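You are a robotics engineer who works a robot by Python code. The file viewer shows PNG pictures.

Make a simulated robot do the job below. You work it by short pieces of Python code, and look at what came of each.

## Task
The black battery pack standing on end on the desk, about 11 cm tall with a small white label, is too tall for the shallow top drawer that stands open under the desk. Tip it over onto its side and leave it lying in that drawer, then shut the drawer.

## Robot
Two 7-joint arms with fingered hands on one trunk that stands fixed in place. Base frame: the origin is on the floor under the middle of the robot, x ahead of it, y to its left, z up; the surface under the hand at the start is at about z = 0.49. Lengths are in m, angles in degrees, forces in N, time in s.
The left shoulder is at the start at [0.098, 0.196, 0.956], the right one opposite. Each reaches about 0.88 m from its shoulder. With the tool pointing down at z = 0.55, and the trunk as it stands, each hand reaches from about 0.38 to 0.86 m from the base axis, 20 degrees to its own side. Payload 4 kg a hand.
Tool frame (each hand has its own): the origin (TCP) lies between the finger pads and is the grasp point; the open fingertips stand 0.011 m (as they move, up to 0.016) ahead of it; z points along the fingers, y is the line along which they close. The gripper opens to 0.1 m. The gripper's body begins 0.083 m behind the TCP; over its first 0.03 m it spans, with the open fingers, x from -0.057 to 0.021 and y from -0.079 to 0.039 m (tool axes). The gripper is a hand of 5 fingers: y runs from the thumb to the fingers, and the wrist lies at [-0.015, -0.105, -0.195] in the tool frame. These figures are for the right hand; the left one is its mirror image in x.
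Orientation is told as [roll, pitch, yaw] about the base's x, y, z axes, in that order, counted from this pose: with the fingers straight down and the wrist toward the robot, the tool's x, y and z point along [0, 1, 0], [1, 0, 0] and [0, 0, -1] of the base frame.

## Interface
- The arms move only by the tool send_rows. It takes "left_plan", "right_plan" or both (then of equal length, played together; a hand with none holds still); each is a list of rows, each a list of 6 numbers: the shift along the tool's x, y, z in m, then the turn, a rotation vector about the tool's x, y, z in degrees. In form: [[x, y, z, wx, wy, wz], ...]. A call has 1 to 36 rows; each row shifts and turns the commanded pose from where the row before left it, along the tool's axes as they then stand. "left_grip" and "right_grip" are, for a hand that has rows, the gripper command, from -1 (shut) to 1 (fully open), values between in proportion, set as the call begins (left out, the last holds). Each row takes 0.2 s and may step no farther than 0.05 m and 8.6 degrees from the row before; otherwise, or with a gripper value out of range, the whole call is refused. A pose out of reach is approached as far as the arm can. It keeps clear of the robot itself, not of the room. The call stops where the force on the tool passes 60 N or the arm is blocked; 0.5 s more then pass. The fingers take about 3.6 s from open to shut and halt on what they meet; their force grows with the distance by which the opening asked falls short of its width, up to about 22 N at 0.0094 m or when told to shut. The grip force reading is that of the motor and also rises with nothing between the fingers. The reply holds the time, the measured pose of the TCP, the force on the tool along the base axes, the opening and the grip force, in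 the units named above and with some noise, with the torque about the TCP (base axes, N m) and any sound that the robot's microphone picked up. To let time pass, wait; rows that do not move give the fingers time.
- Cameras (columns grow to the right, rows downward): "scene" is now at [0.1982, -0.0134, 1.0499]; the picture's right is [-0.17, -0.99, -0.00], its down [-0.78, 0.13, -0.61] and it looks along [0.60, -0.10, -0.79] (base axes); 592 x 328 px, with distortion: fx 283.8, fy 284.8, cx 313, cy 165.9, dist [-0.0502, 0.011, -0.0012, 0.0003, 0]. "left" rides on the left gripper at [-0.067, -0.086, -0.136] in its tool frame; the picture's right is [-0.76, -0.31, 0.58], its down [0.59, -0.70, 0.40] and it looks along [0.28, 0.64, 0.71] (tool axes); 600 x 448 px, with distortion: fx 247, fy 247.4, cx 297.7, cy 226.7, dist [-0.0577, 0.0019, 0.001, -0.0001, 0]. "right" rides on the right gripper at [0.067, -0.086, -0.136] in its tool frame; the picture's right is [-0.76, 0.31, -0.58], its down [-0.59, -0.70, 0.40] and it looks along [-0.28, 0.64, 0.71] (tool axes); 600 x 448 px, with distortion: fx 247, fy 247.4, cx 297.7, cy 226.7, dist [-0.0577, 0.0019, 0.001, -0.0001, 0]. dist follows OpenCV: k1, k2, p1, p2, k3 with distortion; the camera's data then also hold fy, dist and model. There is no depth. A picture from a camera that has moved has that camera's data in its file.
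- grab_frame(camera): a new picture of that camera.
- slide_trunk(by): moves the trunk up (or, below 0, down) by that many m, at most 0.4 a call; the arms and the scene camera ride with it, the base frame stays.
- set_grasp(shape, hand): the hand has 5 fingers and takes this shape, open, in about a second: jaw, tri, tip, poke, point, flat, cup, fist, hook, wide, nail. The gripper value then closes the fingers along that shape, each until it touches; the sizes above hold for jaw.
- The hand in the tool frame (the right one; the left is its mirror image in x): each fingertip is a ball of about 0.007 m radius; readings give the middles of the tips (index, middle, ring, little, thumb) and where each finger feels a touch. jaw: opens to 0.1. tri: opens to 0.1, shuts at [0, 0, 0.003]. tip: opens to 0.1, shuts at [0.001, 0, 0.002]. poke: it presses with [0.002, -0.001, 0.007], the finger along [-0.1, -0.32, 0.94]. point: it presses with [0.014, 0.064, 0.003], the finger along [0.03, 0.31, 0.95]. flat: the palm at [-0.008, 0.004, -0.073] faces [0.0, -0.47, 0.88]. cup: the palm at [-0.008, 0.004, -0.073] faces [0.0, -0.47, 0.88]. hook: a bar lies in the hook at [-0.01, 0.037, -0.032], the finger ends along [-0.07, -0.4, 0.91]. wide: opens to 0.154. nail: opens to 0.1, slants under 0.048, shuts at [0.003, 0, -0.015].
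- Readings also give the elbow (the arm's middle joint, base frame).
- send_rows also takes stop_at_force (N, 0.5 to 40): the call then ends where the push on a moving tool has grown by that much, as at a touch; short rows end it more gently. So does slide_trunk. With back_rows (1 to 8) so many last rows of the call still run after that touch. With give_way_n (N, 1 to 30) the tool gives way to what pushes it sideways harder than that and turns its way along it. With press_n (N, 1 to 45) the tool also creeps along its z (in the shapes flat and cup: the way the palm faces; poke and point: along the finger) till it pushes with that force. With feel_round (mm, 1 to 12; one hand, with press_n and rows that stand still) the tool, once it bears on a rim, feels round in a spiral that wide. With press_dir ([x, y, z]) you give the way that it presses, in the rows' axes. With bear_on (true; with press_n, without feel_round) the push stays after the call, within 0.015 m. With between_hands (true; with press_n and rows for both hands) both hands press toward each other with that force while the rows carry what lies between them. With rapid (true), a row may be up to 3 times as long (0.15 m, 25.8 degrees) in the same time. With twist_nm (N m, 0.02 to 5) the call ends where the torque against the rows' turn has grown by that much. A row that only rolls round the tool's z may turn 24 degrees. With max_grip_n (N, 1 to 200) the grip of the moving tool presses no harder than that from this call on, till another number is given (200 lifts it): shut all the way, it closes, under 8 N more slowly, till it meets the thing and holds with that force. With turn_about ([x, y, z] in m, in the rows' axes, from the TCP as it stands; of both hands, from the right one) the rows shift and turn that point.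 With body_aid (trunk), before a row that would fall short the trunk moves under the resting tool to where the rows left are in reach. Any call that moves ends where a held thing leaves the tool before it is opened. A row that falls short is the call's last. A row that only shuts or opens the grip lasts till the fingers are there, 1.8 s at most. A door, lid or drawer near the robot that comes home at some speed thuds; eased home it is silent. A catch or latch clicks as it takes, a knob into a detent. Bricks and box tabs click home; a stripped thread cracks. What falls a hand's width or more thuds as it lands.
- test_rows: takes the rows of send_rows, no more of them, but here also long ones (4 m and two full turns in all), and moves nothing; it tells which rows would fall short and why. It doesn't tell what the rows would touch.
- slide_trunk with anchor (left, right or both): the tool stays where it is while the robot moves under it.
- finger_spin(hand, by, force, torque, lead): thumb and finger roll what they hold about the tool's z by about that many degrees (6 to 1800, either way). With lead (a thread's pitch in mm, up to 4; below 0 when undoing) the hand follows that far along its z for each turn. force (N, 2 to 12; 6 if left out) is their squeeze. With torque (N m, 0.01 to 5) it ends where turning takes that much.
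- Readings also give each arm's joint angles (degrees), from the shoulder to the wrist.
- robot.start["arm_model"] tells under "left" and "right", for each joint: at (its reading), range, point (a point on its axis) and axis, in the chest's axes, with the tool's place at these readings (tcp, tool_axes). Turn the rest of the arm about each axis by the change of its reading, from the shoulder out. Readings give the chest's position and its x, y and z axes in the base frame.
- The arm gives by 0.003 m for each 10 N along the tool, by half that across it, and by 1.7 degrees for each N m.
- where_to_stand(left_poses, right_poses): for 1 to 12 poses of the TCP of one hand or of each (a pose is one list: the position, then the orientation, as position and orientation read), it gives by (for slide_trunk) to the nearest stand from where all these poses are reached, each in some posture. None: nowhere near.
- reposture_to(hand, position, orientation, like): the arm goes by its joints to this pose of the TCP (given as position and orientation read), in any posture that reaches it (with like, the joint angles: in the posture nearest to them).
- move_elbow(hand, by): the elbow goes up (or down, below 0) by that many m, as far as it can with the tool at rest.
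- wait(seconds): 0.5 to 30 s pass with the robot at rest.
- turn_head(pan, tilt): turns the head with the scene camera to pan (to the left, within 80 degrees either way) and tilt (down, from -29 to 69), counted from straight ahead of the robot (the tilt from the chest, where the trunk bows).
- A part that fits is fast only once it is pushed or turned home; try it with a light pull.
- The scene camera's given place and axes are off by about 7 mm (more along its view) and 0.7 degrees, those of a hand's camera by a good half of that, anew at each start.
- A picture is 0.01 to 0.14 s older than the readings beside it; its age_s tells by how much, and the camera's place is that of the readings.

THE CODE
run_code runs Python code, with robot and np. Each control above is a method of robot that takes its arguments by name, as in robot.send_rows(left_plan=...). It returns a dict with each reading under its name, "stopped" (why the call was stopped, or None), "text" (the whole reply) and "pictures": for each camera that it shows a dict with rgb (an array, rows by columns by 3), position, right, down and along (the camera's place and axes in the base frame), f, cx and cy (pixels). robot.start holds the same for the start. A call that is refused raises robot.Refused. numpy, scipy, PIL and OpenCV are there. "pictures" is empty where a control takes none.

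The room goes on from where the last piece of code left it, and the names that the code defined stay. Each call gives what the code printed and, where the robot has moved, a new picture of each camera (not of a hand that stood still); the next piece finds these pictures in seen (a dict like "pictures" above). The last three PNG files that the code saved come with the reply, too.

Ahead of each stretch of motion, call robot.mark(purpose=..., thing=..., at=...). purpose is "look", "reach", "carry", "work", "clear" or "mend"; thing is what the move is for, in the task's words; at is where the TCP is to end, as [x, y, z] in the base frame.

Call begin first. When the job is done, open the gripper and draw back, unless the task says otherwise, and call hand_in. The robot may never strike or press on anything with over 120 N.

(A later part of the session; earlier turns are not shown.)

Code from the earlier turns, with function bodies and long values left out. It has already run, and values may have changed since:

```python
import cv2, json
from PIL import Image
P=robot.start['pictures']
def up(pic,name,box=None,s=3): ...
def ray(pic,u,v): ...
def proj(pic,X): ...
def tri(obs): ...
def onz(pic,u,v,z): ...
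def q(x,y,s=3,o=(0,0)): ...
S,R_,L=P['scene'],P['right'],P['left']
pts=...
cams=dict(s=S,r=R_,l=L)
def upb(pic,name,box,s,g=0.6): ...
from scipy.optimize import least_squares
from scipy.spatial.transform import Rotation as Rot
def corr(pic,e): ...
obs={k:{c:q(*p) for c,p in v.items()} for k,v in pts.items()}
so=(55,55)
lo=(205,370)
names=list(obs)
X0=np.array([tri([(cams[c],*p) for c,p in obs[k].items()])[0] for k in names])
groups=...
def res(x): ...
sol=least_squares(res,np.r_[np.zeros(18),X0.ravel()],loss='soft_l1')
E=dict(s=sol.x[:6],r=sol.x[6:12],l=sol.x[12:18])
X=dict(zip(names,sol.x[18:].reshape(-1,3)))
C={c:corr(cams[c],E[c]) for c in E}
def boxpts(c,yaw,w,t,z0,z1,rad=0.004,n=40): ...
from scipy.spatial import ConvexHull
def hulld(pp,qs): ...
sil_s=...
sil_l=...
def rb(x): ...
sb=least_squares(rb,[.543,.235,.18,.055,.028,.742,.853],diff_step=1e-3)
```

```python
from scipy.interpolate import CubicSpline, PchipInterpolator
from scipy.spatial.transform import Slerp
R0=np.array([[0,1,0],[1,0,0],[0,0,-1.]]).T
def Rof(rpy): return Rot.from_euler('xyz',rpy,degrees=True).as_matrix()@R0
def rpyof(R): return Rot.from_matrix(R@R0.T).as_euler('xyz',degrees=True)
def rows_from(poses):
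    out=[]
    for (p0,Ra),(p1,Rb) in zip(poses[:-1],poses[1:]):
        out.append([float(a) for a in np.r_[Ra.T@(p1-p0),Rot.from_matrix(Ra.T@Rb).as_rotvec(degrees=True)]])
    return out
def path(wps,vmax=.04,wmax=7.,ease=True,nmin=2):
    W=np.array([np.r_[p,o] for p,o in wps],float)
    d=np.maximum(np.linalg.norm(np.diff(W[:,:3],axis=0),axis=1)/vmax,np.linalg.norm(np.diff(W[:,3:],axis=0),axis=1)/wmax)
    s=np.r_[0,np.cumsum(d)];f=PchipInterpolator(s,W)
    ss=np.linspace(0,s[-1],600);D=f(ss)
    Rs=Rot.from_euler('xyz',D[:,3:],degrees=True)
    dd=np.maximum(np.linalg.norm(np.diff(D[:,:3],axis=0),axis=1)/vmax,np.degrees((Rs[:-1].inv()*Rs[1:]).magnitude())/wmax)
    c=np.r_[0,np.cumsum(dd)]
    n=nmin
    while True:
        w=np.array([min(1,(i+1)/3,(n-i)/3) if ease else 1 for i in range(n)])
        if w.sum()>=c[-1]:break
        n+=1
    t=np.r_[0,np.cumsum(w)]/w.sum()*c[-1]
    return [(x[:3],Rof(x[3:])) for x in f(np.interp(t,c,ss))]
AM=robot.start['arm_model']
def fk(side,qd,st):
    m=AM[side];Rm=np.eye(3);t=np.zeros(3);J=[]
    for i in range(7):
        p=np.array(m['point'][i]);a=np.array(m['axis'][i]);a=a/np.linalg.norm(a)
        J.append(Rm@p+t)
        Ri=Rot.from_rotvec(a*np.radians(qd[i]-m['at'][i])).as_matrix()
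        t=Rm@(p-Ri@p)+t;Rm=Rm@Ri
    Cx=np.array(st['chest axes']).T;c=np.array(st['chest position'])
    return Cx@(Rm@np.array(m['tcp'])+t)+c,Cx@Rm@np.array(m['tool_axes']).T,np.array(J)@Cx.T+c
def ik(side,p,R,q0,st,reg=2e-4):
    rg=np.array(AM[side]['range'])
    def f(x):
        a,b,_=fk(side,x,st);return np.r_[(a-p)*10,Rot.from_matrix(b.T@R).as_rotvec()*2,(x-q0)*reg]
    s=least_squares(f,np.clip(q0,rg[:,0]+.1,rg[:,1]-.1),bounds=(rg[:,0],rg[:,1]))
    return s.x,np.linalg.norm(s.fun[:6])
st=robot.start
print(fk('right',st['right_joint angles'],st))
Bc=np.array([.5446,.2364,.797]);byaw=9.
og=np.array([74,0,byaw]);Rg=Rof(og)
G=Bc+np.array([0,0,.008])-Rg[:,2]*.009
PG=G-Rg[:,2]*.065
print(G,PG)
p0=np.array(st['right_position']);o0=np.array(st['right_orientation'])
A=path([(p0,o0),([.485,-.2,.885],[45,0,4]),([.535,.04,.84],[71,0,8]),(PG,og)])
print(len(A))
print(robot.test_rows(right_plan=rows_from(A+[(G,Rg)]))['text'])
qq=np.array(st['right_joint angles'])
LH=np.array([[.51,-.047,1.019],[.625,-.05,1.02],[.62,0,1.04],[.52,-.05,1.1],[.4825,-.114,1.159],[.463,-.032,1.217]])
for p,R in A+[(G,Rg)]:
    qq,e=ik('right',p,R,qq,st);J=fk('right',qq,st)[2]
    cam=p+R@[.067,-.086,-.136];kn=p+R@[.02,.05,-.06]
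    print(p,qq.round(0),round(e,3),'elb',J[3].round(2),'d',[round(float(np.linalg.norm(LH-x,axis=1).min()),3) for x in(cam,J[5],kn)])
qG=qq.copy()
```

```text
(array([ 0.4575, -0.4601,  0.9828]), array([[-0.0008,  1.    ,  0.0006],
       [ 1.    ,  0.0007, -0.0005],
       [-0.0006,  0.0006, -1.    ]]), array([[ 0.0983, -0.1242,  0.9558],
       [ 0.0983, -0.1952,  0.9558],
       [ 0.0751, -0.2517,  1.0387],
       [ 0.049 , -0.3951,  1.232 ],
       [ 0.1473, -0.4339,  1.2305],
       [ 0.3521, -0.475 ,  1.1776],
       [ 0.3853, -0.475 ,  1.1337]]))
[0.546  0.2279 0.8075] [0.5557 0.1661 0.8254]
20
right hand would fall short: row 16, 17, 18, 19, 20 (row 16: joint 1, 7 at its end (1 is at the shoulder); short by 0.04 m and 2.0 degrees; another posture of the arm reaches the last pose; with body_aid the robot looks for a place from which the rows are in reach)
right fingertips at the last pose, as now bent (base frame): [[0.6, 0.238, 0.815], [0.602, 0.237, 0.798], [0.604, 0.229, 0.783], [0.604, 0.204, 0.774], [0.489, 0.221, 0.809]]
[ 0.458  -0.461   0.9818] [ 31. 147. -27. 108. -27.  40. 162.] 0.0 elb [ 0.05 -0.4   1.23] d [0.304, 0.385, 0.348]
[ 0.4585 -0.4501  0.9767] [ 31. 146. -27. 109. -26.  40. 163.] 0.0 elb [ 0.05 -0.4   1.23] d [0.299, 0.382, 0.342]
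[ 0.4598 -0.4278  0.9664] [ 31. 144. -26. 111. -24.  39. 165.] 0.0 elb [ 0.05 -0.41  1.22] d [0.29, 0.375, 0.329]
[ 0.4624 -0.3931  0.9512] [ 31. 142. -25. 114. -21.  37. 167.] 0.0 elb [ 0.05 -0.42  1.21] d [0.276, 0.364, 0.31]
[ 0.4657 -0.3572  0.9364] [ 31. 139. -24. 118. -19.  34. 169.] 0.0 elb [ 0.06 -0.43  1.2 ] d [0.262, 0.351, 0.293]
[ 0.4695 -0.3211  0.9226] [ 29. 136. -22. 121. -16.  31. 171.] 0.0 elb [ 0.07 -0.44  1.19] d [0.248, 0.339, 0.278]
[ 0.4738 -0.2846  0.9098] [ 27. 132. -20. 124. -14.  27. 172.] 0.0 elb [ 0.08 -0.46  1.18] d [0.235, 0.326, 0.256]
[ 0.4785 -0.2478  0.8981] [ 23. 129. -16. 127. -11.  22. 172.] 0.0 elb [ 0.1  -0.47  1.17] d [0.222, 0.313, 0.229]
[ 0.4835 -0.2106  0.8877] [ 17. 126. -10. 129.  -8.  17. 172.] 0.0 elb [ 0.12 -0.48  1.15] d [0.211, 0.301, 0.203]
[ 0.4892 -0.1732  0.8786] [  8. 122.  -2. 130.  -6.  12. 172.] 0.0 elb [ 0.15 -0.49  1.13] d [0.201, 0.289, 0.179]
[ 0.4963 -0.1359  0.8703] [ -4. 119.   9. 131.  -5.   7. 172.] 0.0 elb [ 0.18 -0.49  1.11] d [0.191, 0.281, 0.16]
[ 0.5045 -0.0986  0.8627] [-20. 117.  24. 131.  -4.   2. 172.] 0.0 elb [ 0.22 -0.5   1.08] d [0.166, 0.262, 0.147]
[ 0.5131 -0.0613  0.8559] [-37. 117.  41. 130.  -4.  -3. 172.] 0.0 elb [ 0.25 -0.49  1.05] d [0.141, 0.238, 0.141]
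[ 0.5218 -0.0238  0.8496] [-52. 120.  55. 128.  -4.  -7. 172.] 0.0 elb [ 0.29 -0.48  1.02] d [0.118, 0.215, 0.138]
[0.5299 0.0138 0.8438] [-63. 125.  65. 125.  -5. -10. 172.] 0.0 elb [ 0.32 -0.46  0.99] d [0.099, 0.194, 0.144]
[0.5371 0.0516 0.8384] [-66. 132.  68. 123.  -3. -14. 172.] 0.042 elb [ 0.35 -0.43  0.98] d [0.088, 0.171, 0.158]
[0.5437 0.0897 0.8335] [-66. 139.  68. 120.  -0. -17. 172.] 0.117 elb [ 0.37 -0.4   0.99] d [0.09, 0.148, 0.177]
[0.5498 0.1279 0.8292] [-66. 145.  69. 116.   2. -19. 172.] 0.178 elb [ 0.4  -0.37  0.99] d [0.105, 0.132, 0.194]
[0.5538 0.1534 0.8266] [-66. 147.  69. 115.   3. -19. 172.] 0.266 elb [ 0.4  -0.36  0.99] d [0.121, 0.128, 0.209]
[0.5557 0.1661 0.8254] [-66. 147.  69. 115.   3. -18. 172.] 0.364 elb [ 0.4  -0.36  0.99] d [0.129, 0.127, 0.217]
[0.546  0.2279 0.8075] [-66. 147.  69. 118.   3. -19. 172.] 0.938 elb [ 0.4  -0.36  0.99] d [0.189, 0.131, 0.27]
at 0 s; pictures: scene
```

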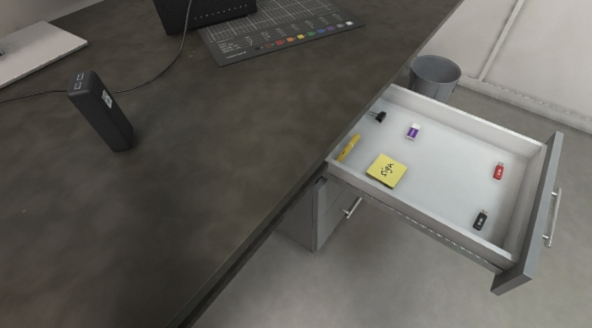

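```python
def uv(u,v,z): return np.array([(u+v)/2**.5,(u-v)/2**.5,z])
rng=np.random.default_rng(0)
rg=np.array(AM['right']['range'])
def sols(p,R,n=25):
    o=[]
    for i in range(n):
        x,e=ik('right',p,R,rng.uniform(rg[:,0],rg[:,1]),st,reg=1e-5)
        if e<.005:o.append((x,fk('right',x,st)[2][3]))
    o.sort(key=lambda a:(a[0][5]>0,a[1][2]))
    return o
for nm,p,R in [('G',G,Rg),('pl45',uv(.105,.68,.512),Rof([-16,0,45])),('pl0',uv(.105,.68,.512),Rof([-16,0,0])),('pl-45',uv(.105,.68,.512),Rof([-16,0,-45]))]:
    print(nm)
    for x,el in sols(p,R):print('  ',x.round(0),el.round(2))
```

```text
G
   [ 40.  -9. -31. 106.  35. -59.  58.] [ 0.26 -0.13  0.66]
   [ 33. -23. -20. 106.  31. -68.  43.] [ 0.22 -0.05  0.67]
   [ 33. -23. -20. 106.  31. -68.  43.] [ 0.22 -0.05  0.67]
   [ 50.   5. -45. 106.  37. -48.  77.] [ 0.31 -0.2   0.69]
   [ 86.  21. -87. 106.  13. -27. 141.] [ 0.41 -0.29  0.85]
   [ 95.  21. -97. 106.   2. -26. 161.] [ 0.42 -0.29  0.89]
   [  35.  -17.  -24.  106. -147.   64. -131.] [ 0.24 -0.08  0.66]
   [  49.    3.  -43.  106. -143.   49. -105.] [ 0.31 -0.19  0.68]
   [  53.    8.  -49.  106. -143.   45.  -97.] [ 0.33 -0.22  0.7 ]
   [  72.   19.  -71.  106. -152.   32.  -66.] [ 0.38 -0.28  0.78]
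   [  75.   19.  -74.  106. -154.   31.  -62.] [ 0.39 -0.28  0.79]
   [  79.   20.  -79.  106. -158.   29.  -54.] [ 0.4  -0.29  0.81]
   [ 125.    7. -132.  106.  147.   37.   48.] [ 0.43 -0.22  1.05]
pl45
   [ 69.  74. -89.  91.  87. -17. -38.] [ 0.2  -0.52  0.88]
   [  97.   72. -125.   91.   98.   -8.  -40.] [ 0.23 -0.51  0.92]
   [ 111.   66. -146.   91. -164.   -2. -131.] [ 0.25 -0.5   0.95]
   [ 111.   66. -146.   91. -164.   -2. -131.] [ 0.25 -0.5   0.95]
   [ 109.    7.  142.   91.  -56.  -66. -169.] [ 0.44 -0.26  0.95]
   [-58. 142.  -6.  91. -78. -32. 172.] [ 0.36 -0.41  1.01]
   [  41.   -3.   53.   91. -163.   95.   81.] [ 0.26 -0.2   0.65]
   [  41.   -3.   54.   91. -164.   95.   80.] [ 0.27 -0.2   0.66]
   [  17.   47.   -3.   91. -115.   54.  127.] [ 0.14 -0.45  0.72]
   [ 69. -13.  89.  91. 164.  95.  49.] [ 0.37 -0.15  0.75]
   [ 38.  70. -49.  91. -99.  28. 139.] [ 0.17 -0.51  0.84]
   [ 54.  73. -70.  91. -96.  22. 141.] [ 0.19 -0.52  0.86]
   [ 74.  74. -96.  91. -91.  15. 142.] [ 0.2  -0.52  0.89]
   [ 109.   68. -142.   91.  -41.    2.  104.] [ 0.25 -0.51  0.94]
   [-66. 116.  29.  91.  62.   3.   6.] [ 0.26 -0.5   0.95]
   [-66. 116.  29.  91.  62.   3.   6.] [ 0.26 -0.5   0.95]
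   [112.  11. 147.  91. 120.  61.   7.] [ 0.43 -0.28  0.97]
   [112.  11. 147.  91. 120.  61.   7.] [ 0.43 -0.28  0.97]
   [112.  11. 147.  91. 120.  61.   7.] [ 0.43 -0.28  0.97]
pl0
   [ 21.  10.  21. 101.   7. -70. -24.] [ 0.16 -0.26  0.62]
   [ 27.  -3.  33. 101.   1. -71. -41.] [ 0.2  -0.19  0.63]
   [ 19.  14.  17. 101.   9. -69. -19.] [ 0.15 -0.29  0.63]
   [ 17.  25.   8. 101.  13. -67.  -7.] [ 0.14 -0.34  0.65]
   [ 16.  31.   2. 101.  15. -66.   1.] [ 0.13 -0.37  0.66]
   [ 16.  33.   1. 101.  16. -65.   2.] [ 0.13 -0.38  0.67]
   [ 16.  34.  -0. 101.  16. -65.   4.] [ 0.13 -0.39  0.67]
   [ 17.  40.  -6. 101.  18. -63.  11.] [ 0.14 -0.41  0.69]
   [ 73.  70. -94. 101.  22. -46.  63.] [ 0.22 -0.51  0.88]
   [  92.   68. -119.  101.   20.  -44.   73.] [ 0.25 -0.5   0.91]
   [ 112.   60. -147.  101.   16.  -40.   91.] [ 0.29 -0.48  0.95]
   [-66. 122.  29. 101.  15. -39.  95.] [ 0.3  -0.48  0.96]
   [  41.   66.  -53.  101. -157.   52. -134.] [ 0.18 -0.5   0.82]
   [ 88. -23. 113. 101. 158.  57.  65.] [ 0.41 -0.09  0.85]
   [  94.   67. -122.  101. -160.   43. -106.] [ 0.25 -0.5   0.91]
pl-45
   [ 30.   1.  17.  94. -32. -81.  20.] [ 0.21 -0.21  0.63]
   [ 29.  30. -12.  94.  -7. -91.  48.] [ 0.2  -0.36  0.67]
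   [ 46. -23.  50.  94. -51. -60.  -5.] [ 0.28 -0.08  0.69]
   [ 38.  46. -37.  94.  10. -90.  68.] [ 0.22 -0.43  0.74]
   [  88.   56. -110.   94.   37.  -76.  100.] [ 0.3  -0.46  0.88]
   [101. -23. 130.  94. -46. -12. -68.] [ 0.42 -0.08  0.91]
   [101. -23. 130.  94. -46. -12. -68.] [ 0.42 -0.08  0.91]
   [101. -23. 130.  94. -46. -12. -68.] [ 0.42 -0.08  0.91]
   [  35.  -11.   30.   94.  139.   72. -172.] [ 0.24 -0.15  0.64]
   [  44.   51.  -48.   94. -164.   89. -105.] [ 0.23 -0.45  0.76]
   [  70.   58.  -85.   94. -150.   82.  -89.] [ 0.27 -0.47  0.84]
   [  87.   56. -109.   94. -143.   76.  -81.] [ 0.3  -0.47  0.88]
   [  98.   53. -125.   94. -138.   72.  -75.] [ 0.32 -0.46  0.91]
   [ 107.   48. -139.   94. -134.   66.  -68.] [ 0.34 -0.44  0.94]
   [ 110.   46. -145.   94. -132.   63.  -66.] [ 0.35 -0.43  0.95]
   [ 111.   45. -147.   94. -131.   62.  -65.] [ 0.36 -0.42  0.96]
   [ 111.   44. -147.   94. -131.   62.  -65.] [ 0.36 -0.42  0.96]
   [ 111.   44. -147.   94. -131.   62.  -65.] [ 0.36 -0.42  0.96]
   [ 111.   44. -147.   94. -131.   62.  -65.] [ 0.36 -0.42  0.96]
   [ -62.  147.   16.   94. -125.   51.  -55.] [ 0.39 -0.38  0.99]
   [ -62.  147.   16.   94. -125.   51.  -55.] [ 0.39 -0.37  0.99]
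at 0 s; pictures: none, as the robot has not moved
```

```python
q0=np.array(st['right_joint angles'])
def sweep(qa,qb,n=12):
    for t in np.linspace(0,1,n):
        qq=qa+(qb-qa)*t;p,R,J=fk('right',qq,st)
        cam=p+R@[.067,-.086,-.136];kn=p+R@[.02,.05,-.06]
        print(p.round(3),rpyof(R).round(0),'elb',J[3].round(2),'wr',J[5].round(2),'cam',cam.round(2),'d',[round(float(np.linalg.norm(LH-x,axis=1).min()),3) for x in(cam,J[5],kn,p+R@[0,-.06,0],p+R@[0,.06,0])])
for W,o,qi in [([.51,.02,.86],[68,0,8],[75,40,-78,125,13,-27,130]),([.50,-.12,.86],[55,0,5],[65,55,-68,125,13,-20,130]),([.53,.10,.85],[72,0,9],[78,30,-80,120,13,-27,130])]:
    q1,e=ik('right',np.array(W),Rof(o),np.array(qi,float),st);print(W,q1,e)
    sweep(q0,q1)
```

```text
[0.51, 0.02, 0.86] [ 99.9119  58.0847 -91.1261 129.8266  44.4441 -19.6343 118.4213] 0.0002477019055670353
[ 0.457 -0.46   0.983] [-0. -0.  0.] elb [ 0.05 -0.4   1.23] wr [ 0.35 -0.48  1.18] cam [ 0.37 -0.39  1.12] d [0.303, 0.384, 0.347, 0.398, 0.39]
[ 0.464 -0.455  0.962] [12. -8. -2.] elb [ 0.03 -0.43  1.19] wr [ 0.33 -0.51  1.13] cam [ 0.36 -0.42  1.1 ] d [0.331, 0.421, 0.36, 0.404, 0.394]
[ 0.477 -0.443  0.944] [ 24. -14.  -5.] elb [ 0.02 -0.47  1.15] wr [ 0.33 -0.52  1.09] cam [ 0.36 -0.43  1.07] d [0.348, 0.444, 0.368, 0.402, 0.393]
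[ 0.495 -0.422  0.927] [ 36. -18.  -9.] elb [ 0.02 -0.5   1.11] wr [ 0.33 -0.52  1.04] cam [ 0.36 -0.43  1.04] d [0.355, 0.455, 0.37, 0.389, 0.388]
[ 0.516 -0.393  0.914] [ 47. -20. -13.] elb [ 0.03 -0.52  1.06] wr [ 0.34 -0.51  0.99] cam [ 0.38 -0.42  1.02] d [0.351, 0.452, 0.365, 0.36, 0.37]
[ 0.538 -0.355  0.903] [ 57. -19. -16.] elb [ 0.06 -0.53  1.02] wr [ 0.37 -0.48  0.96] cam [ 0.4 -0.4  1. ] d [0.336, 0.439, 0.354, 0.323, 0.337]
[ 0.557 -0.306  0.895] [ 65. -17. -17.] elb [ 0.09 -0.54  0.98] wr [ 0.39 -0.45  0.93] cam [ 0.42 -0.36  0.98] d [0.313, 0.415, 0.322, 0.281, 0.294]
[ 0.571 -0.247  0.889] [ 71. -14. -16.] elb [ 0.13 -0.54  0.95] wr [ 0.41 -0.4   0.91] cam [ 0.44 -0.32  0.97] d [0.282, 0.381, 0.271, 0.235, 0.243]
[ 0.575 -0.181  0.885] [ 74. -10. -12.] elb [ 0.17 -0.53  0.93] wr [ 0.43 -0.35  0.9 ] cam [ 0.45 -0.27  0.97] d [0.235, 0.33, 0.212, 0.19, 0.19]
[ 0.567 -0.111  0.88 ] [74. -7. -6.] elb [ 0.22 -0.52  0.92] wr [ 0.44 -0.29  0.91] cam [ 0.46 -0.21  0.97] d [0.18, 0.277, 0.155, 0.157, 0.149]
[ 0.545 -0.042  0.873] [72. -3.  0.] elb [ 0.26 -0.5   0.92] wr [ 0.44 -0.23  0.91] cam [ 0.45 -0.15  0.97] d [0.127, 0.226, 0.119, 0.152, 0.145]
[0.51 0.02 0.86] [68. -0.  8.] elb [ 0.3  -0.47  0.94] wr [ 0.43 -0.18  0.92] cam [ 0.44 -0.09  0.97] d [0.096, 0.183, 0.133, 0.18, 0.186]
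[0.5, -0.12, 0.86] [ 73.8283  77.5027 -54.9463 131.466   88.8143 -34.7623  66.1919] 0.00044487555424913824
[ 0.457 -0.46   0.983] [-0. -0.  0.] elb [ 0.05 -0.4   1.23] wr [ 0.35 -0.48  1.18] cam [ 0.37 -0.39  1.12] d [0.303, 0.384, 0.347, 0.398, 0.39]
[ 0.478 -0.439  0.977] [ 10. -10.   2.] elb [ 0.04 -0.43  1.2 ] wr [ 0.34 -0.49  1.15] cam [ 0.37 -0.4   1.11] d [0.313, 0.402, 0.334, 0.385, 0.369]
[ 0.497 -0.422  0.977] [ 18. -19.   1.] elb [ 0.03 -0.45  1.17] wr [ 0.34 -0.5   1.11] cam [ 0.37 -0.4   1.09] d [0.318, 0.414, 0.328, 0.371, 0.354]
[ 0.516 -0.409  0.979] [ 27. -26.  -4.] elb [ 0.03 -0.48  1.14] wr [ 0.34 -0.5   1.08] cam [ 0.37 -0.4   1.08] d [0.32, 0.419, 0.327, 0.358, 0.347]
[ 0.533 -0.399  0.976] [ 37. -30. -11.] elb [ 0.03 -0.5   1.11] wr [ 0.35 -0.49  1.05] cam [ 0.38 -0.4   1.06] d [0.317, 0.418, 0.33, 0.348, 0.347]
[ 0.549 -0.386  0.968] [ 45. -31. -18.] elb [ 0.04 -0.51  1.07] wr [ 0.36 -0.48  1.02] cam [ 0.39 -0.39  1.05] d [0.309, 0.411, 0.333, 0.334, 0.349]
[ 0.562 -0.367  0.952] [ 51. -28. -22.] elb [ 0.06 -0.53  1.04] wr [ 0.37 -0.46  1.  ] cam [ 0.41 -0.37  1.03] d [0.297, 0.399, 0.333, 0.314, 0.34]
[ 0.571 -0.337  0.931] [ 55. -23. -24.] elb [ 0.08 -0.53  1.01] wr [ 0.38 -0.44  0.98] cam [ 0.42 -0.35  1.02] d [0.281, 0.382, 0.327, 0.29, 0.316]
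[ 0.572 -0.295  0.908] [ 56. -17. -22.] elb [ 0.1  -0.54  0.98] wr [ 0.39 -0.41  0.97] cam [ 0.43 -0.32  1.01] d [0.261, 0.36, 0.299, 0.26, 0.282]
[ 0.563 -0.241  0.887] [ 56. -11. -16.] elb [ 0.13 -0.54  0.96] wr [ 0.4  -0.37  0.96] cam [ 0.44 -0.28  1.  ] d [0.238, 0.335, 0.253, 0.229, 0.24]
[ 0.539 -0.181  0.87 ] [56. -5. -7.] elb [ 0.16 -0.53  0.94] wr [ 0.41 -0.33  0.96] cam [ 0.43 -0.24  0.99] d [0.211, 0.308, 0.203, 0.201, 0.201]
[ 0.5  -0.12  0.86] [55. -0.  5.] elb [ 0.19 -0.52  0.92] wr [ 0.41 -0.3   0.96] cam [ 0.42 -0.2   0.99] d [0.179, 0.276, 0.158, 0.19, 0.18]
[0.53, 0.1, 0.85] [ 91.9324  43.268  -85.66   122.0387  31.0674 -23.3049 129.2376] 9.240491971835985e-05
[ 0.457 -0.46   0.983] [-0. -0.  0.] elb [ 0.05 -0.4   1.23] wr [ 0.35 -0.48  1.18] cam [ 0.37 -0.39  1.12] d [0.303, 0.384, 0.347, 0.398, 0.39]
[ 0.47  -0.458  0.957] [12. -8. -2.] elb [ 0.03 -0.44  1.19] wr [ 0.34 -0.51  1.13] cam [ 0.37 -0.42  1.09] d [0.332, 0.422, 0.365, 0.407, 0.399]
[ 0.489 -0.446  0.933] [ 25. -14.  -5.] elb [ 0.03 -0.48  1.14] wr [ 0.34 -0.53  1.07] cam [ 0.37 -0.43  1.06] d [0.35, 0.446, 0.376, 0.408, 0.403]
[ 0.512 -0.423  0.912] [ 37. -17.  -9.] elb [ 0.04 -0.51  1.09] wr [ 0.35 -0.53  1.02] cam [ 0.38 -0.43  1.03] d [0.357, 0.456, 0.382, 0.392, 0.397]
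[ 0.539 -0.39   0.893] [ 49. -19. -14.] elb [ 0.06 -0.53  1.04] wr [ 0.37 -0.51  0.97] cam [ 0.4  -0.42  1.  ] d [0.352, 0.453, 0.38, 0.361, 0.371]
[ 0.565 -0.345  0.878] [ 59. -18. -16.] elb [ 0.09 -0.54  0.99] wr [ 0.39 -0.48  0.93] cam [ 0.43 -0.39  0.97] d [0.337, 0.438, 0.355, 0.324, 0.335]
[ 0.588 -0.287  0.867] [ 67. -15. -17.] elb [ 0.13 -0.54  0.95] wr [ 0.42 -0.43  0.9 ] cam [ 0.45 -0.35  0.96] d [0.313, 0.411, 0.31, 0.28, 0.289]
[ 0.605 -0.218  0.861] [ 73. -12. -15.] elb [ 0.17 -0.53  0.92] wr [ 0.45 -0.37  0.88] cam [ 0.47 -0.3   0.95] d [0.263, 0.359, 0.255, 0.233, 0.237]
[ 0.609 -0.14   0.859] [ 76.  -8. -11.] elb [ 0.22 -0.51  0.9 ] wr [ 0.46 -0.31  0.88] cam [ 0.49 -0.23  0.94] d [0.203, 0.301, 0.194, 0.191, 0.188]
[ 0.599 -0.057  0.859] [77. -5. -6.] elb [ 0.27 -0.48  0.89] wr [ 0.47 -0.24  0.88] cam [ 0.49 -0.17  0.95] d [0.14, 0.241, 0.141, 0.168, 0.16]
[0.573 0.025 0.857] [76. -2.  1.] elb [ 0.32 -0.45  0.89] wr [ 0.47 -0.17  0.89] cam [ 0.49 -0.09  0.95] d [0.085, 0.186, 0.129, 0.179, 0.178]
[0.53 0.1  0.85] [72. -0.  9.] elb [ 0.36 -0.41  0.9 ] wr [ 0.46 -0.1   0.9 ] cam [ 0.46 -0.02  0.96] d [0.084, 0.146, 0.166, 0.221, 0.221]
at 0 s; pictures: none, as the robot has not moved
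```

```python
W=np.array([.52,.10,.845]);ow=[73,0,9]
q1,e=ik('right',W,Rof(ow),np.array([80,38,-76,122,35,-27,118.]),st,reg=2e-3);print(q1,e,fk('right',q1,st)[2][3])
robot.mark(purpose='reach',thing='black battery pack',at=[float(a) for a in G])
r=robot.reposture_to(hand='right',position=W.tolist(),orientation=ow,like=[float(a) for a in q1])
print(r['text'])
```

```text
[ 80.9837  42.6468 -74.9992 123.743   36.2513 -27.3489 118.3815] 0.0005670581960976343 [ 0.35   -0.406   0.8513]
t: 4.1
left_position: [0.5677, -0.047, 1.022]
left_orientation: [-0.1, 0.1, 0.0]
left_contact_force: [0.9, 0.5, 1.1]
left_wrist_torque: [-0.01, 0.01, 0.02]
left_gripper_width: 0.0998
left_grasp_force: 0.1
left_shape: jaw
left_fingertips: [[-0.0056, 0.055, -0.0004], [0.0102, 0.0574, 0.004], [0.0279, 0.0583, -0.0003], [0.0426, 0.0532, -0.0218], [-0.0003, -0.058, 0.003]]
left_joint angles: [116.7, 10.1, -58.3, 92.0, 63.2, -115.2, 68.8]
left_elbow: [0.4285, 0.2302, 1.0405]
right_position: [0.5205, 0.0994, 0.8449]
right_orientation: [73.1, -0.1, 9.0]
right_contact_force: [-0.1, -0.4, -0.6]
right_wrist_torque: [-0.01, 0.0, -0.04]
right_gripper_width: 0.0997
right_grasp_force: 0.0
right_shape: jaw
right_fingertips: [[0.0056, 0.0552, -0.0004], [-0.0114, 0.0566, 0.004], [-0.028, 0.057, 0.0], [-0.0429, 0.0533, -0.0212], [0.0003, -0.057, 0.0032]]
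right_joint angles: [84.2, 43.1, -78.9, 123.7, 32.3, -25.9, 123.8]
right_elbow: [0.3544, -0.411, 0.8656]
trunk travel left (down, up): [-0.158, 0.588]
chest position: [0.0793, 0.0009, 0.9609]
chest axes: [[0.965, 0.0002, -0.2623], [-0.0002, 1.0, 0.0001], [0.2623, 0.0, 0.965]]
head pan, tilt: [-9.7, 52.6]
at 4 s; pictures: scene, right
```

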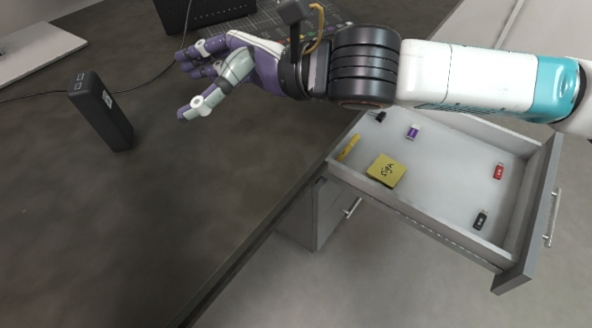

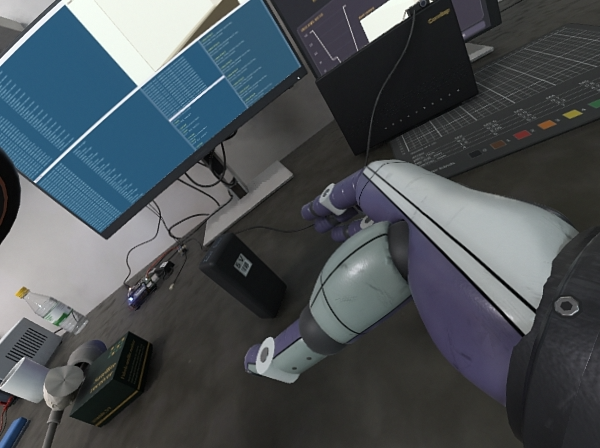

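```python
R2=seen['right'];S2=seen['scene'];r2=r
def overlay(pic,e,name,box,s,hulls=(),dots=(),g=.6,gain=2.2):
    c=corr(pic,e)
    im=Image.fromarray(np.asarray(pic['rgb']).astype(np.uint8)).crop(box)
    im=im.resize((im.width*s,im.height*s),Image.BICUBIC)
    a=(np.clip(np.asarray(im)/255.*gain,0,1)**g*255).astype(np.uint8).copy()
    T=lambda X:((proj(c,X)-box[:2]+.5)*s-.5)
    for B in hulls:
        pp=T(B);h=ConvexHull(pp);cv2.polylines(a,[pp[h.vertices].round().astype(np.int32)],True,(255,0,0),1)
    for d in dots:
        pp=T(d)[0];cv2.circle(a,tuple(int(x) for x in pp.round()),4,(0,255,0),-1)
    Image.fromarray(a).save(name)
x=sb.x;B=boxpts(x[:2],x[2],x[3],x[4],x[5],x[6])
overlay(R2,E['r'],'r.png',(190,220,300,330),10,[B],[X[k] for k in X if k.startswith('lab')])
def tips(r): return np.array(r['right_position'])+np.array(r['right_fingertips'])@Rof(r['right_orientation']).T
overlay(S2,E['s'],'s.png',(50,0,330,170),6,[B],tips(r),gain=1.3,g=.8)
overlay(R2,E['r'],'r2.png',(0,0,600,448),3,[B],list(tips(r))+[X[k] for k in ['yellow','red','matc2']],gain=1.3,g=.8)
```

```text
at 4 s; pictures: r.png, s.png, r2.png
```

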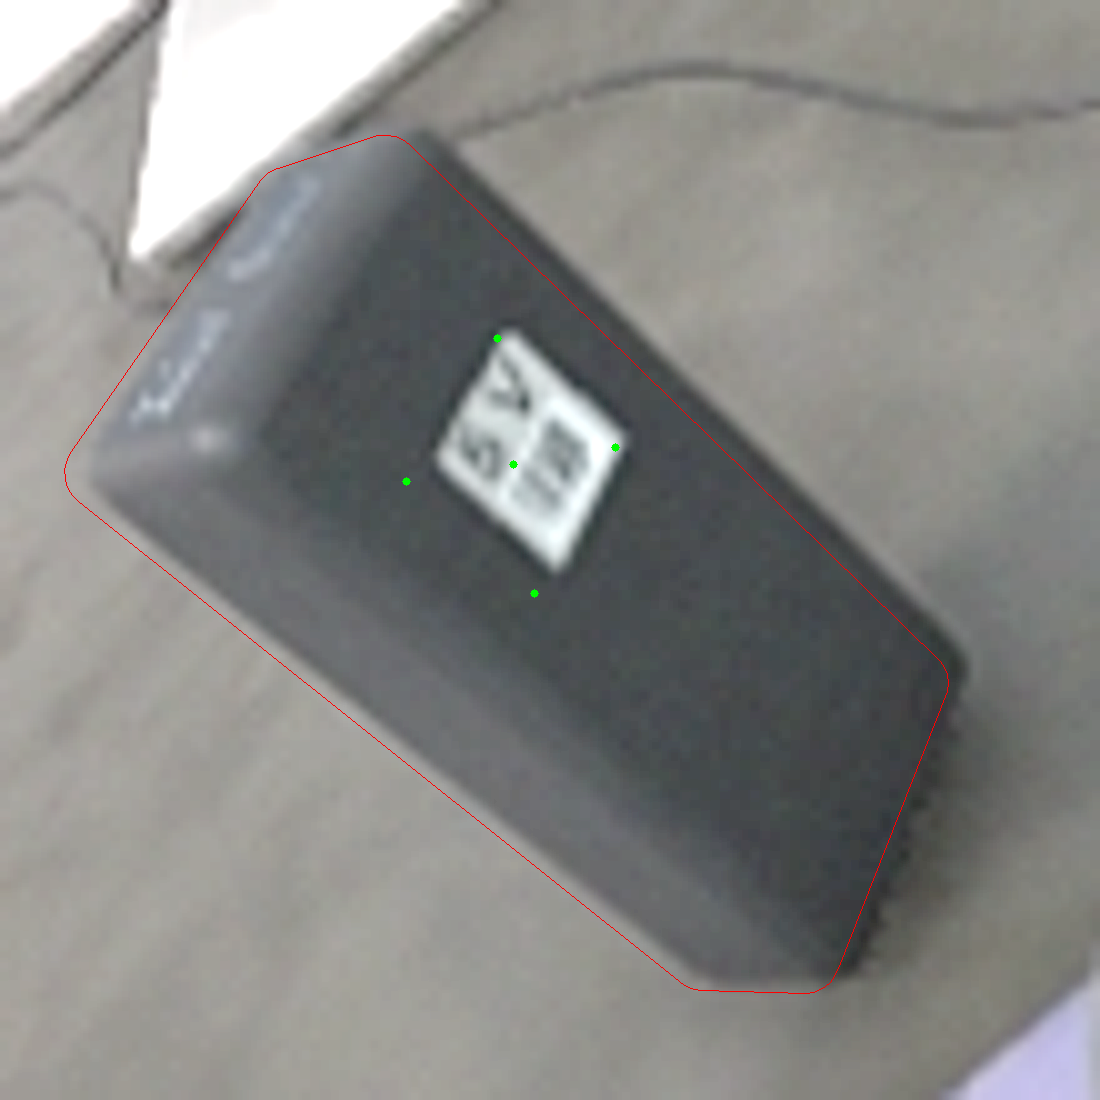

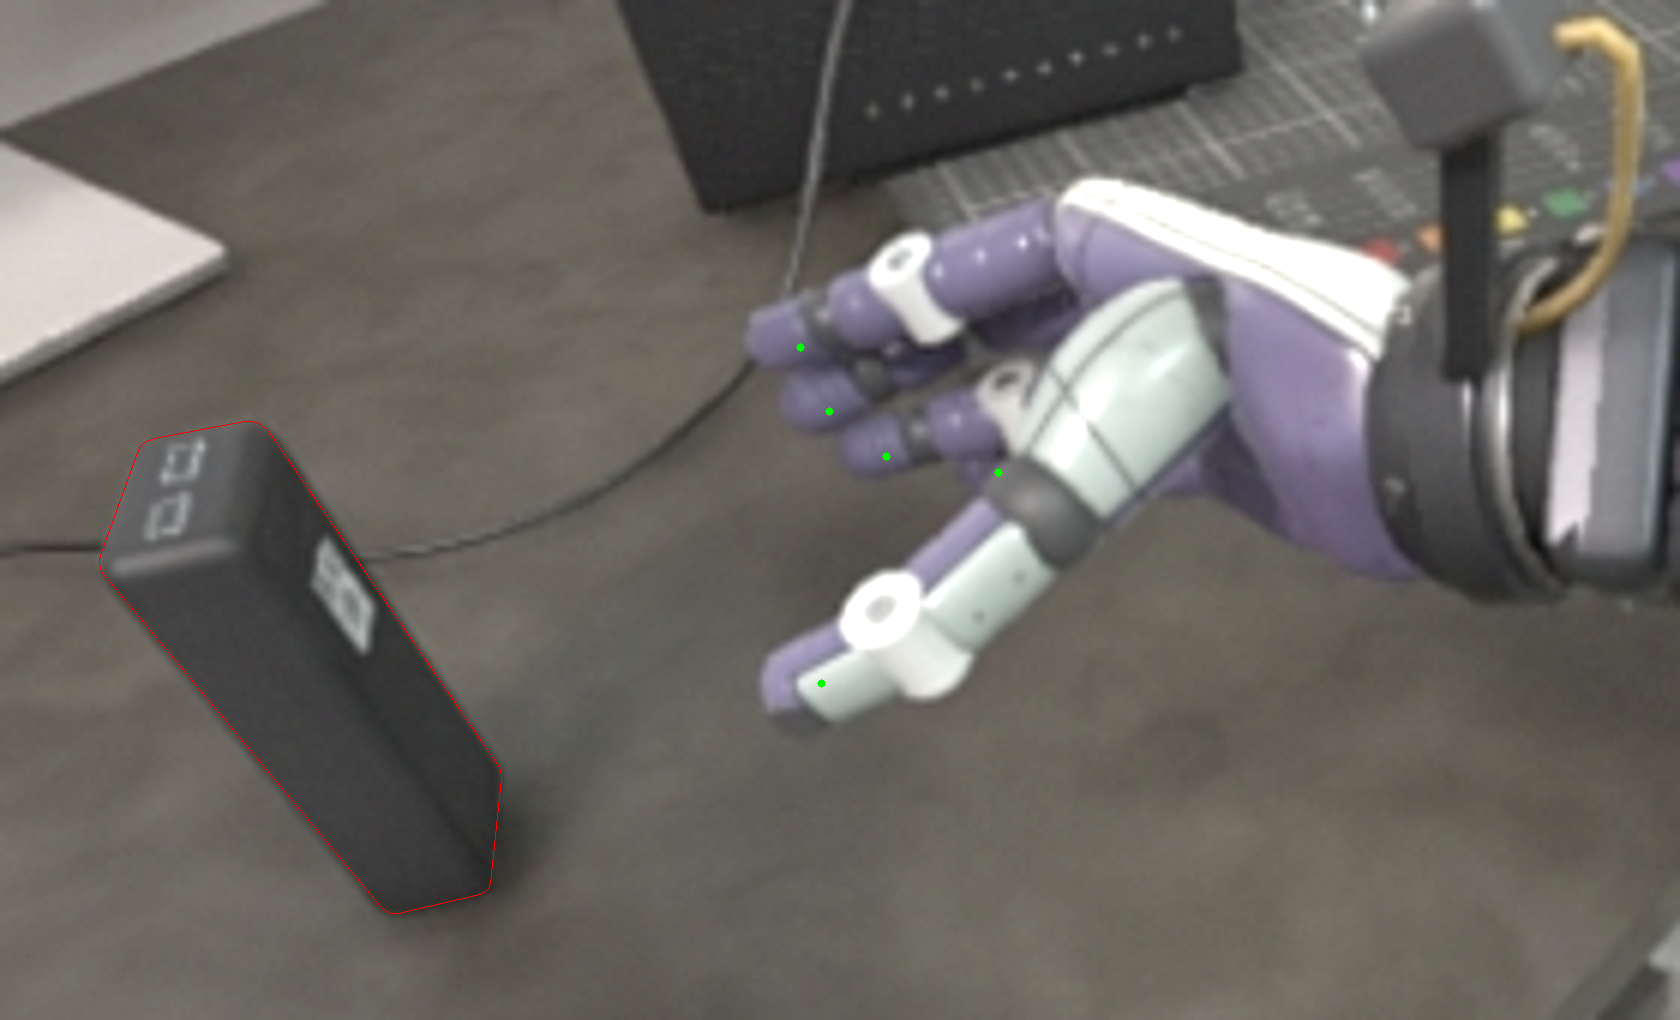

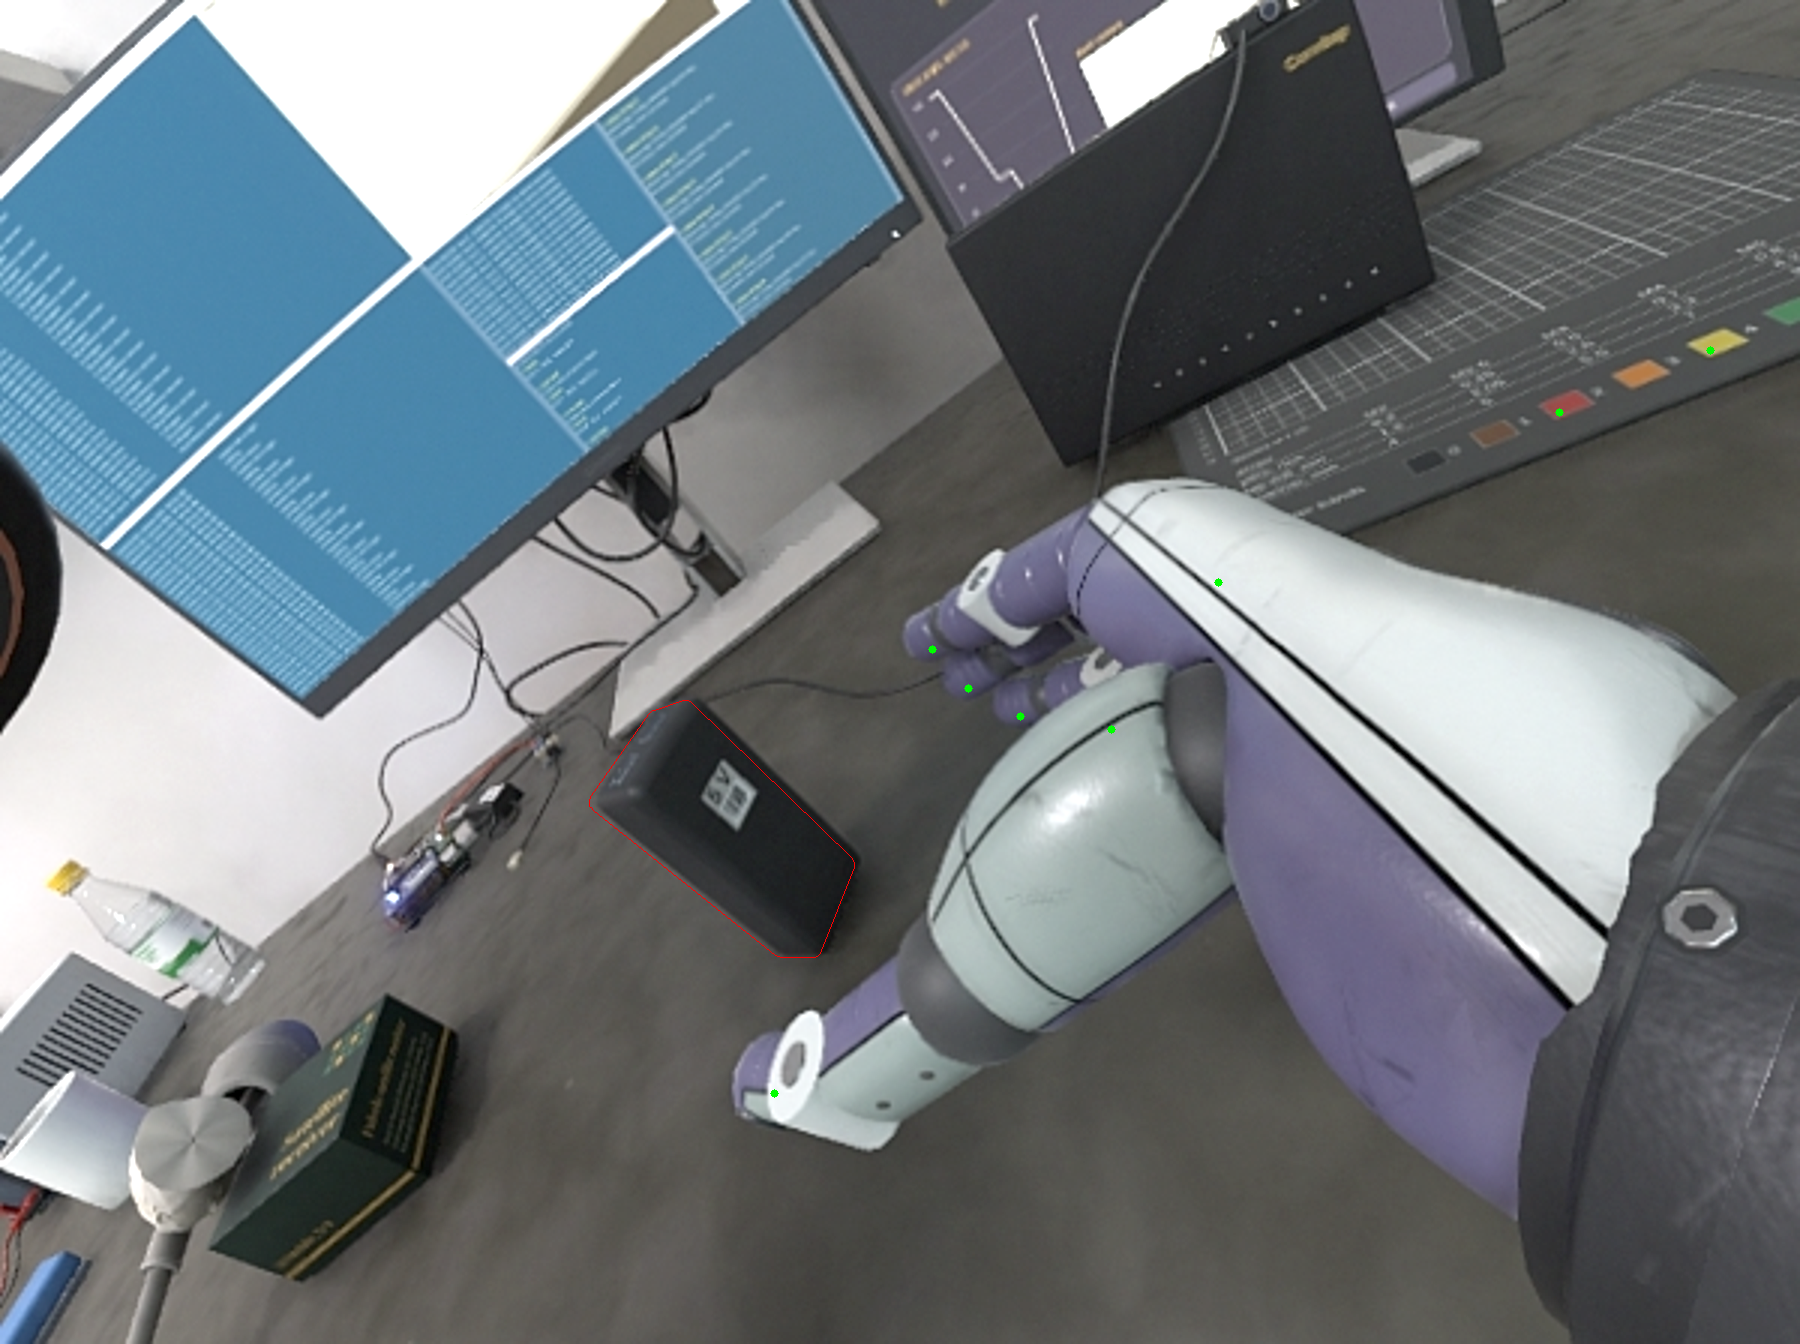

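```python
ro=(190,220)
cams['r2']=R2;key=dict(s='s',r='r',l='l',r2='r')
for k,p in dict(lab_tl=(433,460),lab_tr=(508,325),lab_br=(631,438),lab_bl=(558,575),label=(532,449),port1=(180,366),port2=(275,228)).items(): obs[k]['r2']=q(*p,10,ro)
obs['yellow']['r2']=q(1717,343);obs['red']['r2']=q(1567,404)
obs['stand']=dict(s=q(263,126),r2=q(879,521));obs['stand2']=dict(l=q(489,1207),r2=q(610,738));obs['router']=dict(s=q(503,105),r2=q(1066,465))
names=list(obs)
X0=np.array([tri([(cams[c],*p) for c,p in obs[k].items()])[0] for k in names])
sil_r=[q(x,y,10,ro) for x,y in [(415,127),(520,222),(700,395),(900,585),(968,665),(920,810),(862,955),(760,980),(600,890),(400,727),(200,565),(90,465),(150,355),(235,228)]]
T2=tips(r2)
tipobs_s={0:q(775,338,6,(50,0)),1:q(808,402,6,(50,0)),2:q(866,450,6,(50,0)),4:q(800,688,6,(50,0))}
tipobs_r={0:q(927,637),1:q(967,674),2:q(1017,702),4:q(772,1084)}
def res(x):
    E=dict(s=x[:6],r=x[6:12],l=x[12:18]);b=x[18:25];X=x[25:].reshape(-1,3);r=[]
    C={c:corr(cams[c],E[key[c]]) for c in cams}
    for k,Xk in zip(names,X):
        for c,p in obs[k].items(): r+=list((proj(C[c],Xk)[0]-p)/0.6)
    for c in E:
        f=1 if c=='s' else .55
        r+=list(E[c][:3]/(np.array([.004,.004,.007])*f))+list(E[c][3:]/np.radians(.5*f))
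    for g in groups:
        z=np.array([X[names.index(k),2] for k in g]);r+=list((z-z.mean())/.001)
    B=boxpts(b[:2],b[2],b[3],b[4],b[5],b[6])
    for c,s_ in (('s',sil_s),('l',sil_l),('r2',sil_r)): r+=list(hulld(proj(C[c],B),s_)/.6)
    r.append((b[5]-(X[names.index('red'),2]-.002))/.0015)
    for i,p in tipobs_s.items(): r+=list((proj(C['s'],T2[i])[0]-p)/1.5)
    for i,p in tipobs_r.items(): r+=list((proj(C['r2'],T2[i])[0]-p)/2)
    return np.array(r)
sol=least_squares(res,np.r_[E['s'],E['r'],E['l'],sb.x,X0.ravel()],loss='soft_l1',x_scale=.003,max_nfev=40)
E=dict(s=sol.x[:6],r=sol.x[6:12],l=sol.x[12:18]);bx=sol.x[18:25]
for c in E: print(c,E[c][:3],np.degrees(E[c][3:]))
X=dict(zip(names,sol.x[25:].reshape(-1,3)))
touv=lambda p:np.array([(p[0]+p[1])/2**.5,(p[0]-p[1])/2**.5,p[2]])
for k in X: print(k,X[k],touv(X[k])[:2])
print(sol.cost,bx,np.degrees(bx[2]))
C={c:corr(cams[c],E[key[c]]) for c in cams}
```

```text
s [-0.0011 -0.0053 -0.0041] [ 0.6029 -0.3967  0.1196]
r [0.0015 0.0019 0.004 ] [-0.1481  0.3589  0.2883]
l [0.0033 0.0042 0.0002] [-0.0588  0.3028 -0.0634]
white [ 0.8485 -0.2037  0.7419] [0.4559 0.744 ]
yellow [ 0.8061 -0.0823  0.7416] [0.5118 0.6282]
red [ 0.789  -0.0341  0.7417] [0.5338 0.582 ]
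matc1 [ 0.8376 -0.24    0.7418] [0.4226 0.762 ]
matc2 [0.7217 0.0899 0.7413] [0.5739 0.4468]
note_a [ 0.6421 -0.2614  0.4977] [0.2692 0.6388]
note_b [ 0.5866 -0.3121  0.4977] [0.1941 0.6355]
note_c [ 0.5359 -0.2563  0.4978] [0.1977 0.5601]
note_d [ 0.5916 -0.2058  0.498 ] [0.2728 0.5638]
eraser [ 0.699  -0.3693  0.4974] [0.2331 0.7554]
usbred [ 0.5364 -0.5366  0.4941] [-0.0001  0.7587]
usbblk [ 0.4187 -0.4191  0.4942] [-0.0003  0.5924]
clip [ 0.7775 -0.3043  0.4981] [0.3346 0.7649]
front_top_near_out [ 0.2741 -0.3977  0.5689] [-0.0874  0.4751]
front_top_near_in [ 0.2847 -0.3874  0.5698] [-0.0726  0.4753]
front_top_far_in [ 0.5794 -0.6827  0.5694] [-0.0731  0.8924]
handle_near [ 0.3344 -0.5144  0.5145] [-0.1273  0.6002]
handle_far [ 0.4533 -0.6342  0.5145] [-0.1279  0.769 ]
wall_near_front [ 0.3195 -0.4021  0.5459] [-0.0585  0.5103]
wall_far_front [ 0.5619 -0.6447  0.546 ] [-0.0586  0.8531]
label [0.5473 0.2171 0.8171] [0.5405 0.2335]
lab_tl [0.5379 0.216  0.827 ] [0.5331 0.2276]
lab_tr [0.5574 0.2194 0.8267] [0.5493 0.239 ]
lab_br [0.5569 0.2177 0.8068] [0.5477 0.2399]
lab_bl [0.5372 0.2144 0.8072] [0.5315 0.2282]
port1 [0.5327 0.23   0.851 ] [0.5393 0.2141]
port2 [0.5529 0.2338 0.851 ] [0.5563 0.2256]
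stand [0.8711 0.3894 0.7476] [0.8913 0.3406]
stand2 [0.6527 0.5747 0.7483] [0.8679 0.0552]
router [0.8539 0.2082 0.751 ] [0.751  0.4566]
22.92484954262433 [0.545  0.2324 0.1548 0.0475 0.0272 0.7391 0.8503] 8.86936720597052
at 4 s; pictures: none, as the robot has not moved
```

```python
Bc=np.array([.545,.2324,.7947]);byaw=9.2
og=np.array([76,0,byaw]);Rg=Rof(og)
G=Bc+np.array([0,0,.008])-Rg[:,2]*.007
def show(r,side='right'):
    print('t',r['t'],'stopped',r['stopped'])
    for l in r['text'].split('\n'):
        if not l.startswith(('left_','t:','chest','head','trunk')):print(l)
A=path([(W,ow),(G-Rg[:,2]*.05,og),(G,og)],vmax=.022)
rows=rows_from(A);print(len(rows),G)
t=robot.test_rows(right_plan=rows)['text'];print(t)
if 'fall short' not in t.split('\n')[0] or 'no row' in t:
    robot.mark(purpose='reach',thing='black battery pack',at=G.tolist())
    r=robot.send_rows(right_plan=rows,right_grip=.45);show(r)
```

```text
9 [0.5461 0.2257 0.8044]
every row is in reach
right fingertips at the last pose, as now bent (base frame): [[0.6, 0.236, 0.81], [0.602, 0.236, 0.793], [0.604, 0.228, 0.777], [0.603, 0.204, 0.768], [0.489, 0.219, 0.804]]
t 6.3 stopped None
right_position: [0.5459, 0.2252, 0.8043]
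right_orientation: [75.8, 0.0, 9.2]
right_contact_force: [-0.2, -0.5, -0.4]
right_wrist_torque: [-0.01, 0.0, 0.01]
right_gripper_width: 0.071
right_grasp_force: 0.1
right_shape: jaw
right_fingertips: [[0.0069, 0.0439, 0.0027], [-0.0109, 0.0419, 0.0034], [-0.0265, 0.0442, 0.0019], [-0.0424, 0.0423, -0.0156], [0.0003, -0.044, 0.0036]]
right_joint angles: [76.3, 20.3, -77.1, 105.5, 21.1, -27.4, 125.0]
right_elbow: [0.393, -0.2876, 0.8033]
right joints allow a turn about the tool's z of: [160.0, -360.0]
at 6 s; pictures: scene, right
```

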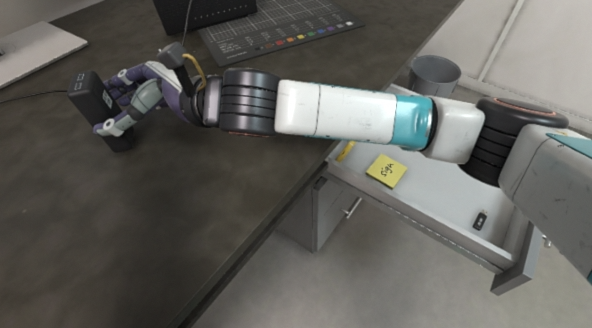

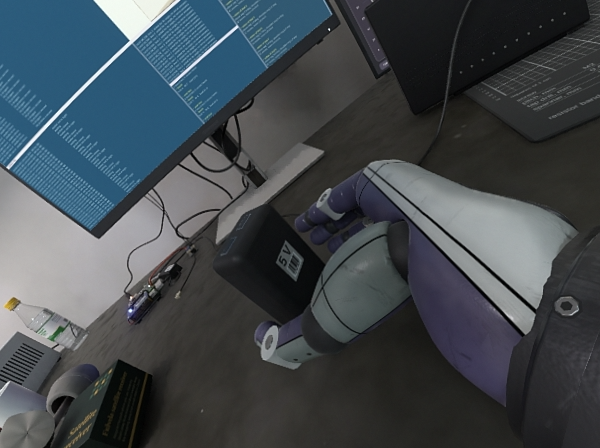

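```python
B=boxpts(bx[:2],bx[2],bx[3],bx[4],bx[5],bx[6])
overlay(seen['right'],E['r'],'r.png',(190,170,400,380),5,[B],tips(r))
overlay(seen['scene'],E['s'],'s.png',(50,40,220,170),8,[B],tips(r),gain=1.5,g=.7)
Rb=Rot.from_euler('z',bx[2]).as_matrix()
print((tips(r)-Bc)@Rb)
```

```text
[[ 0.0437 -0.0027  0.0156]
 [ 0.0417 -0.0064 -0.0018]
 [ 0.044  -0.0117 -0.0166]
 [ 0.0422 -0.0325 -0.0277]
 [-0.0442 -0.0039  0.009 ]]
at 6 s; pictures: r.png, s.png
```

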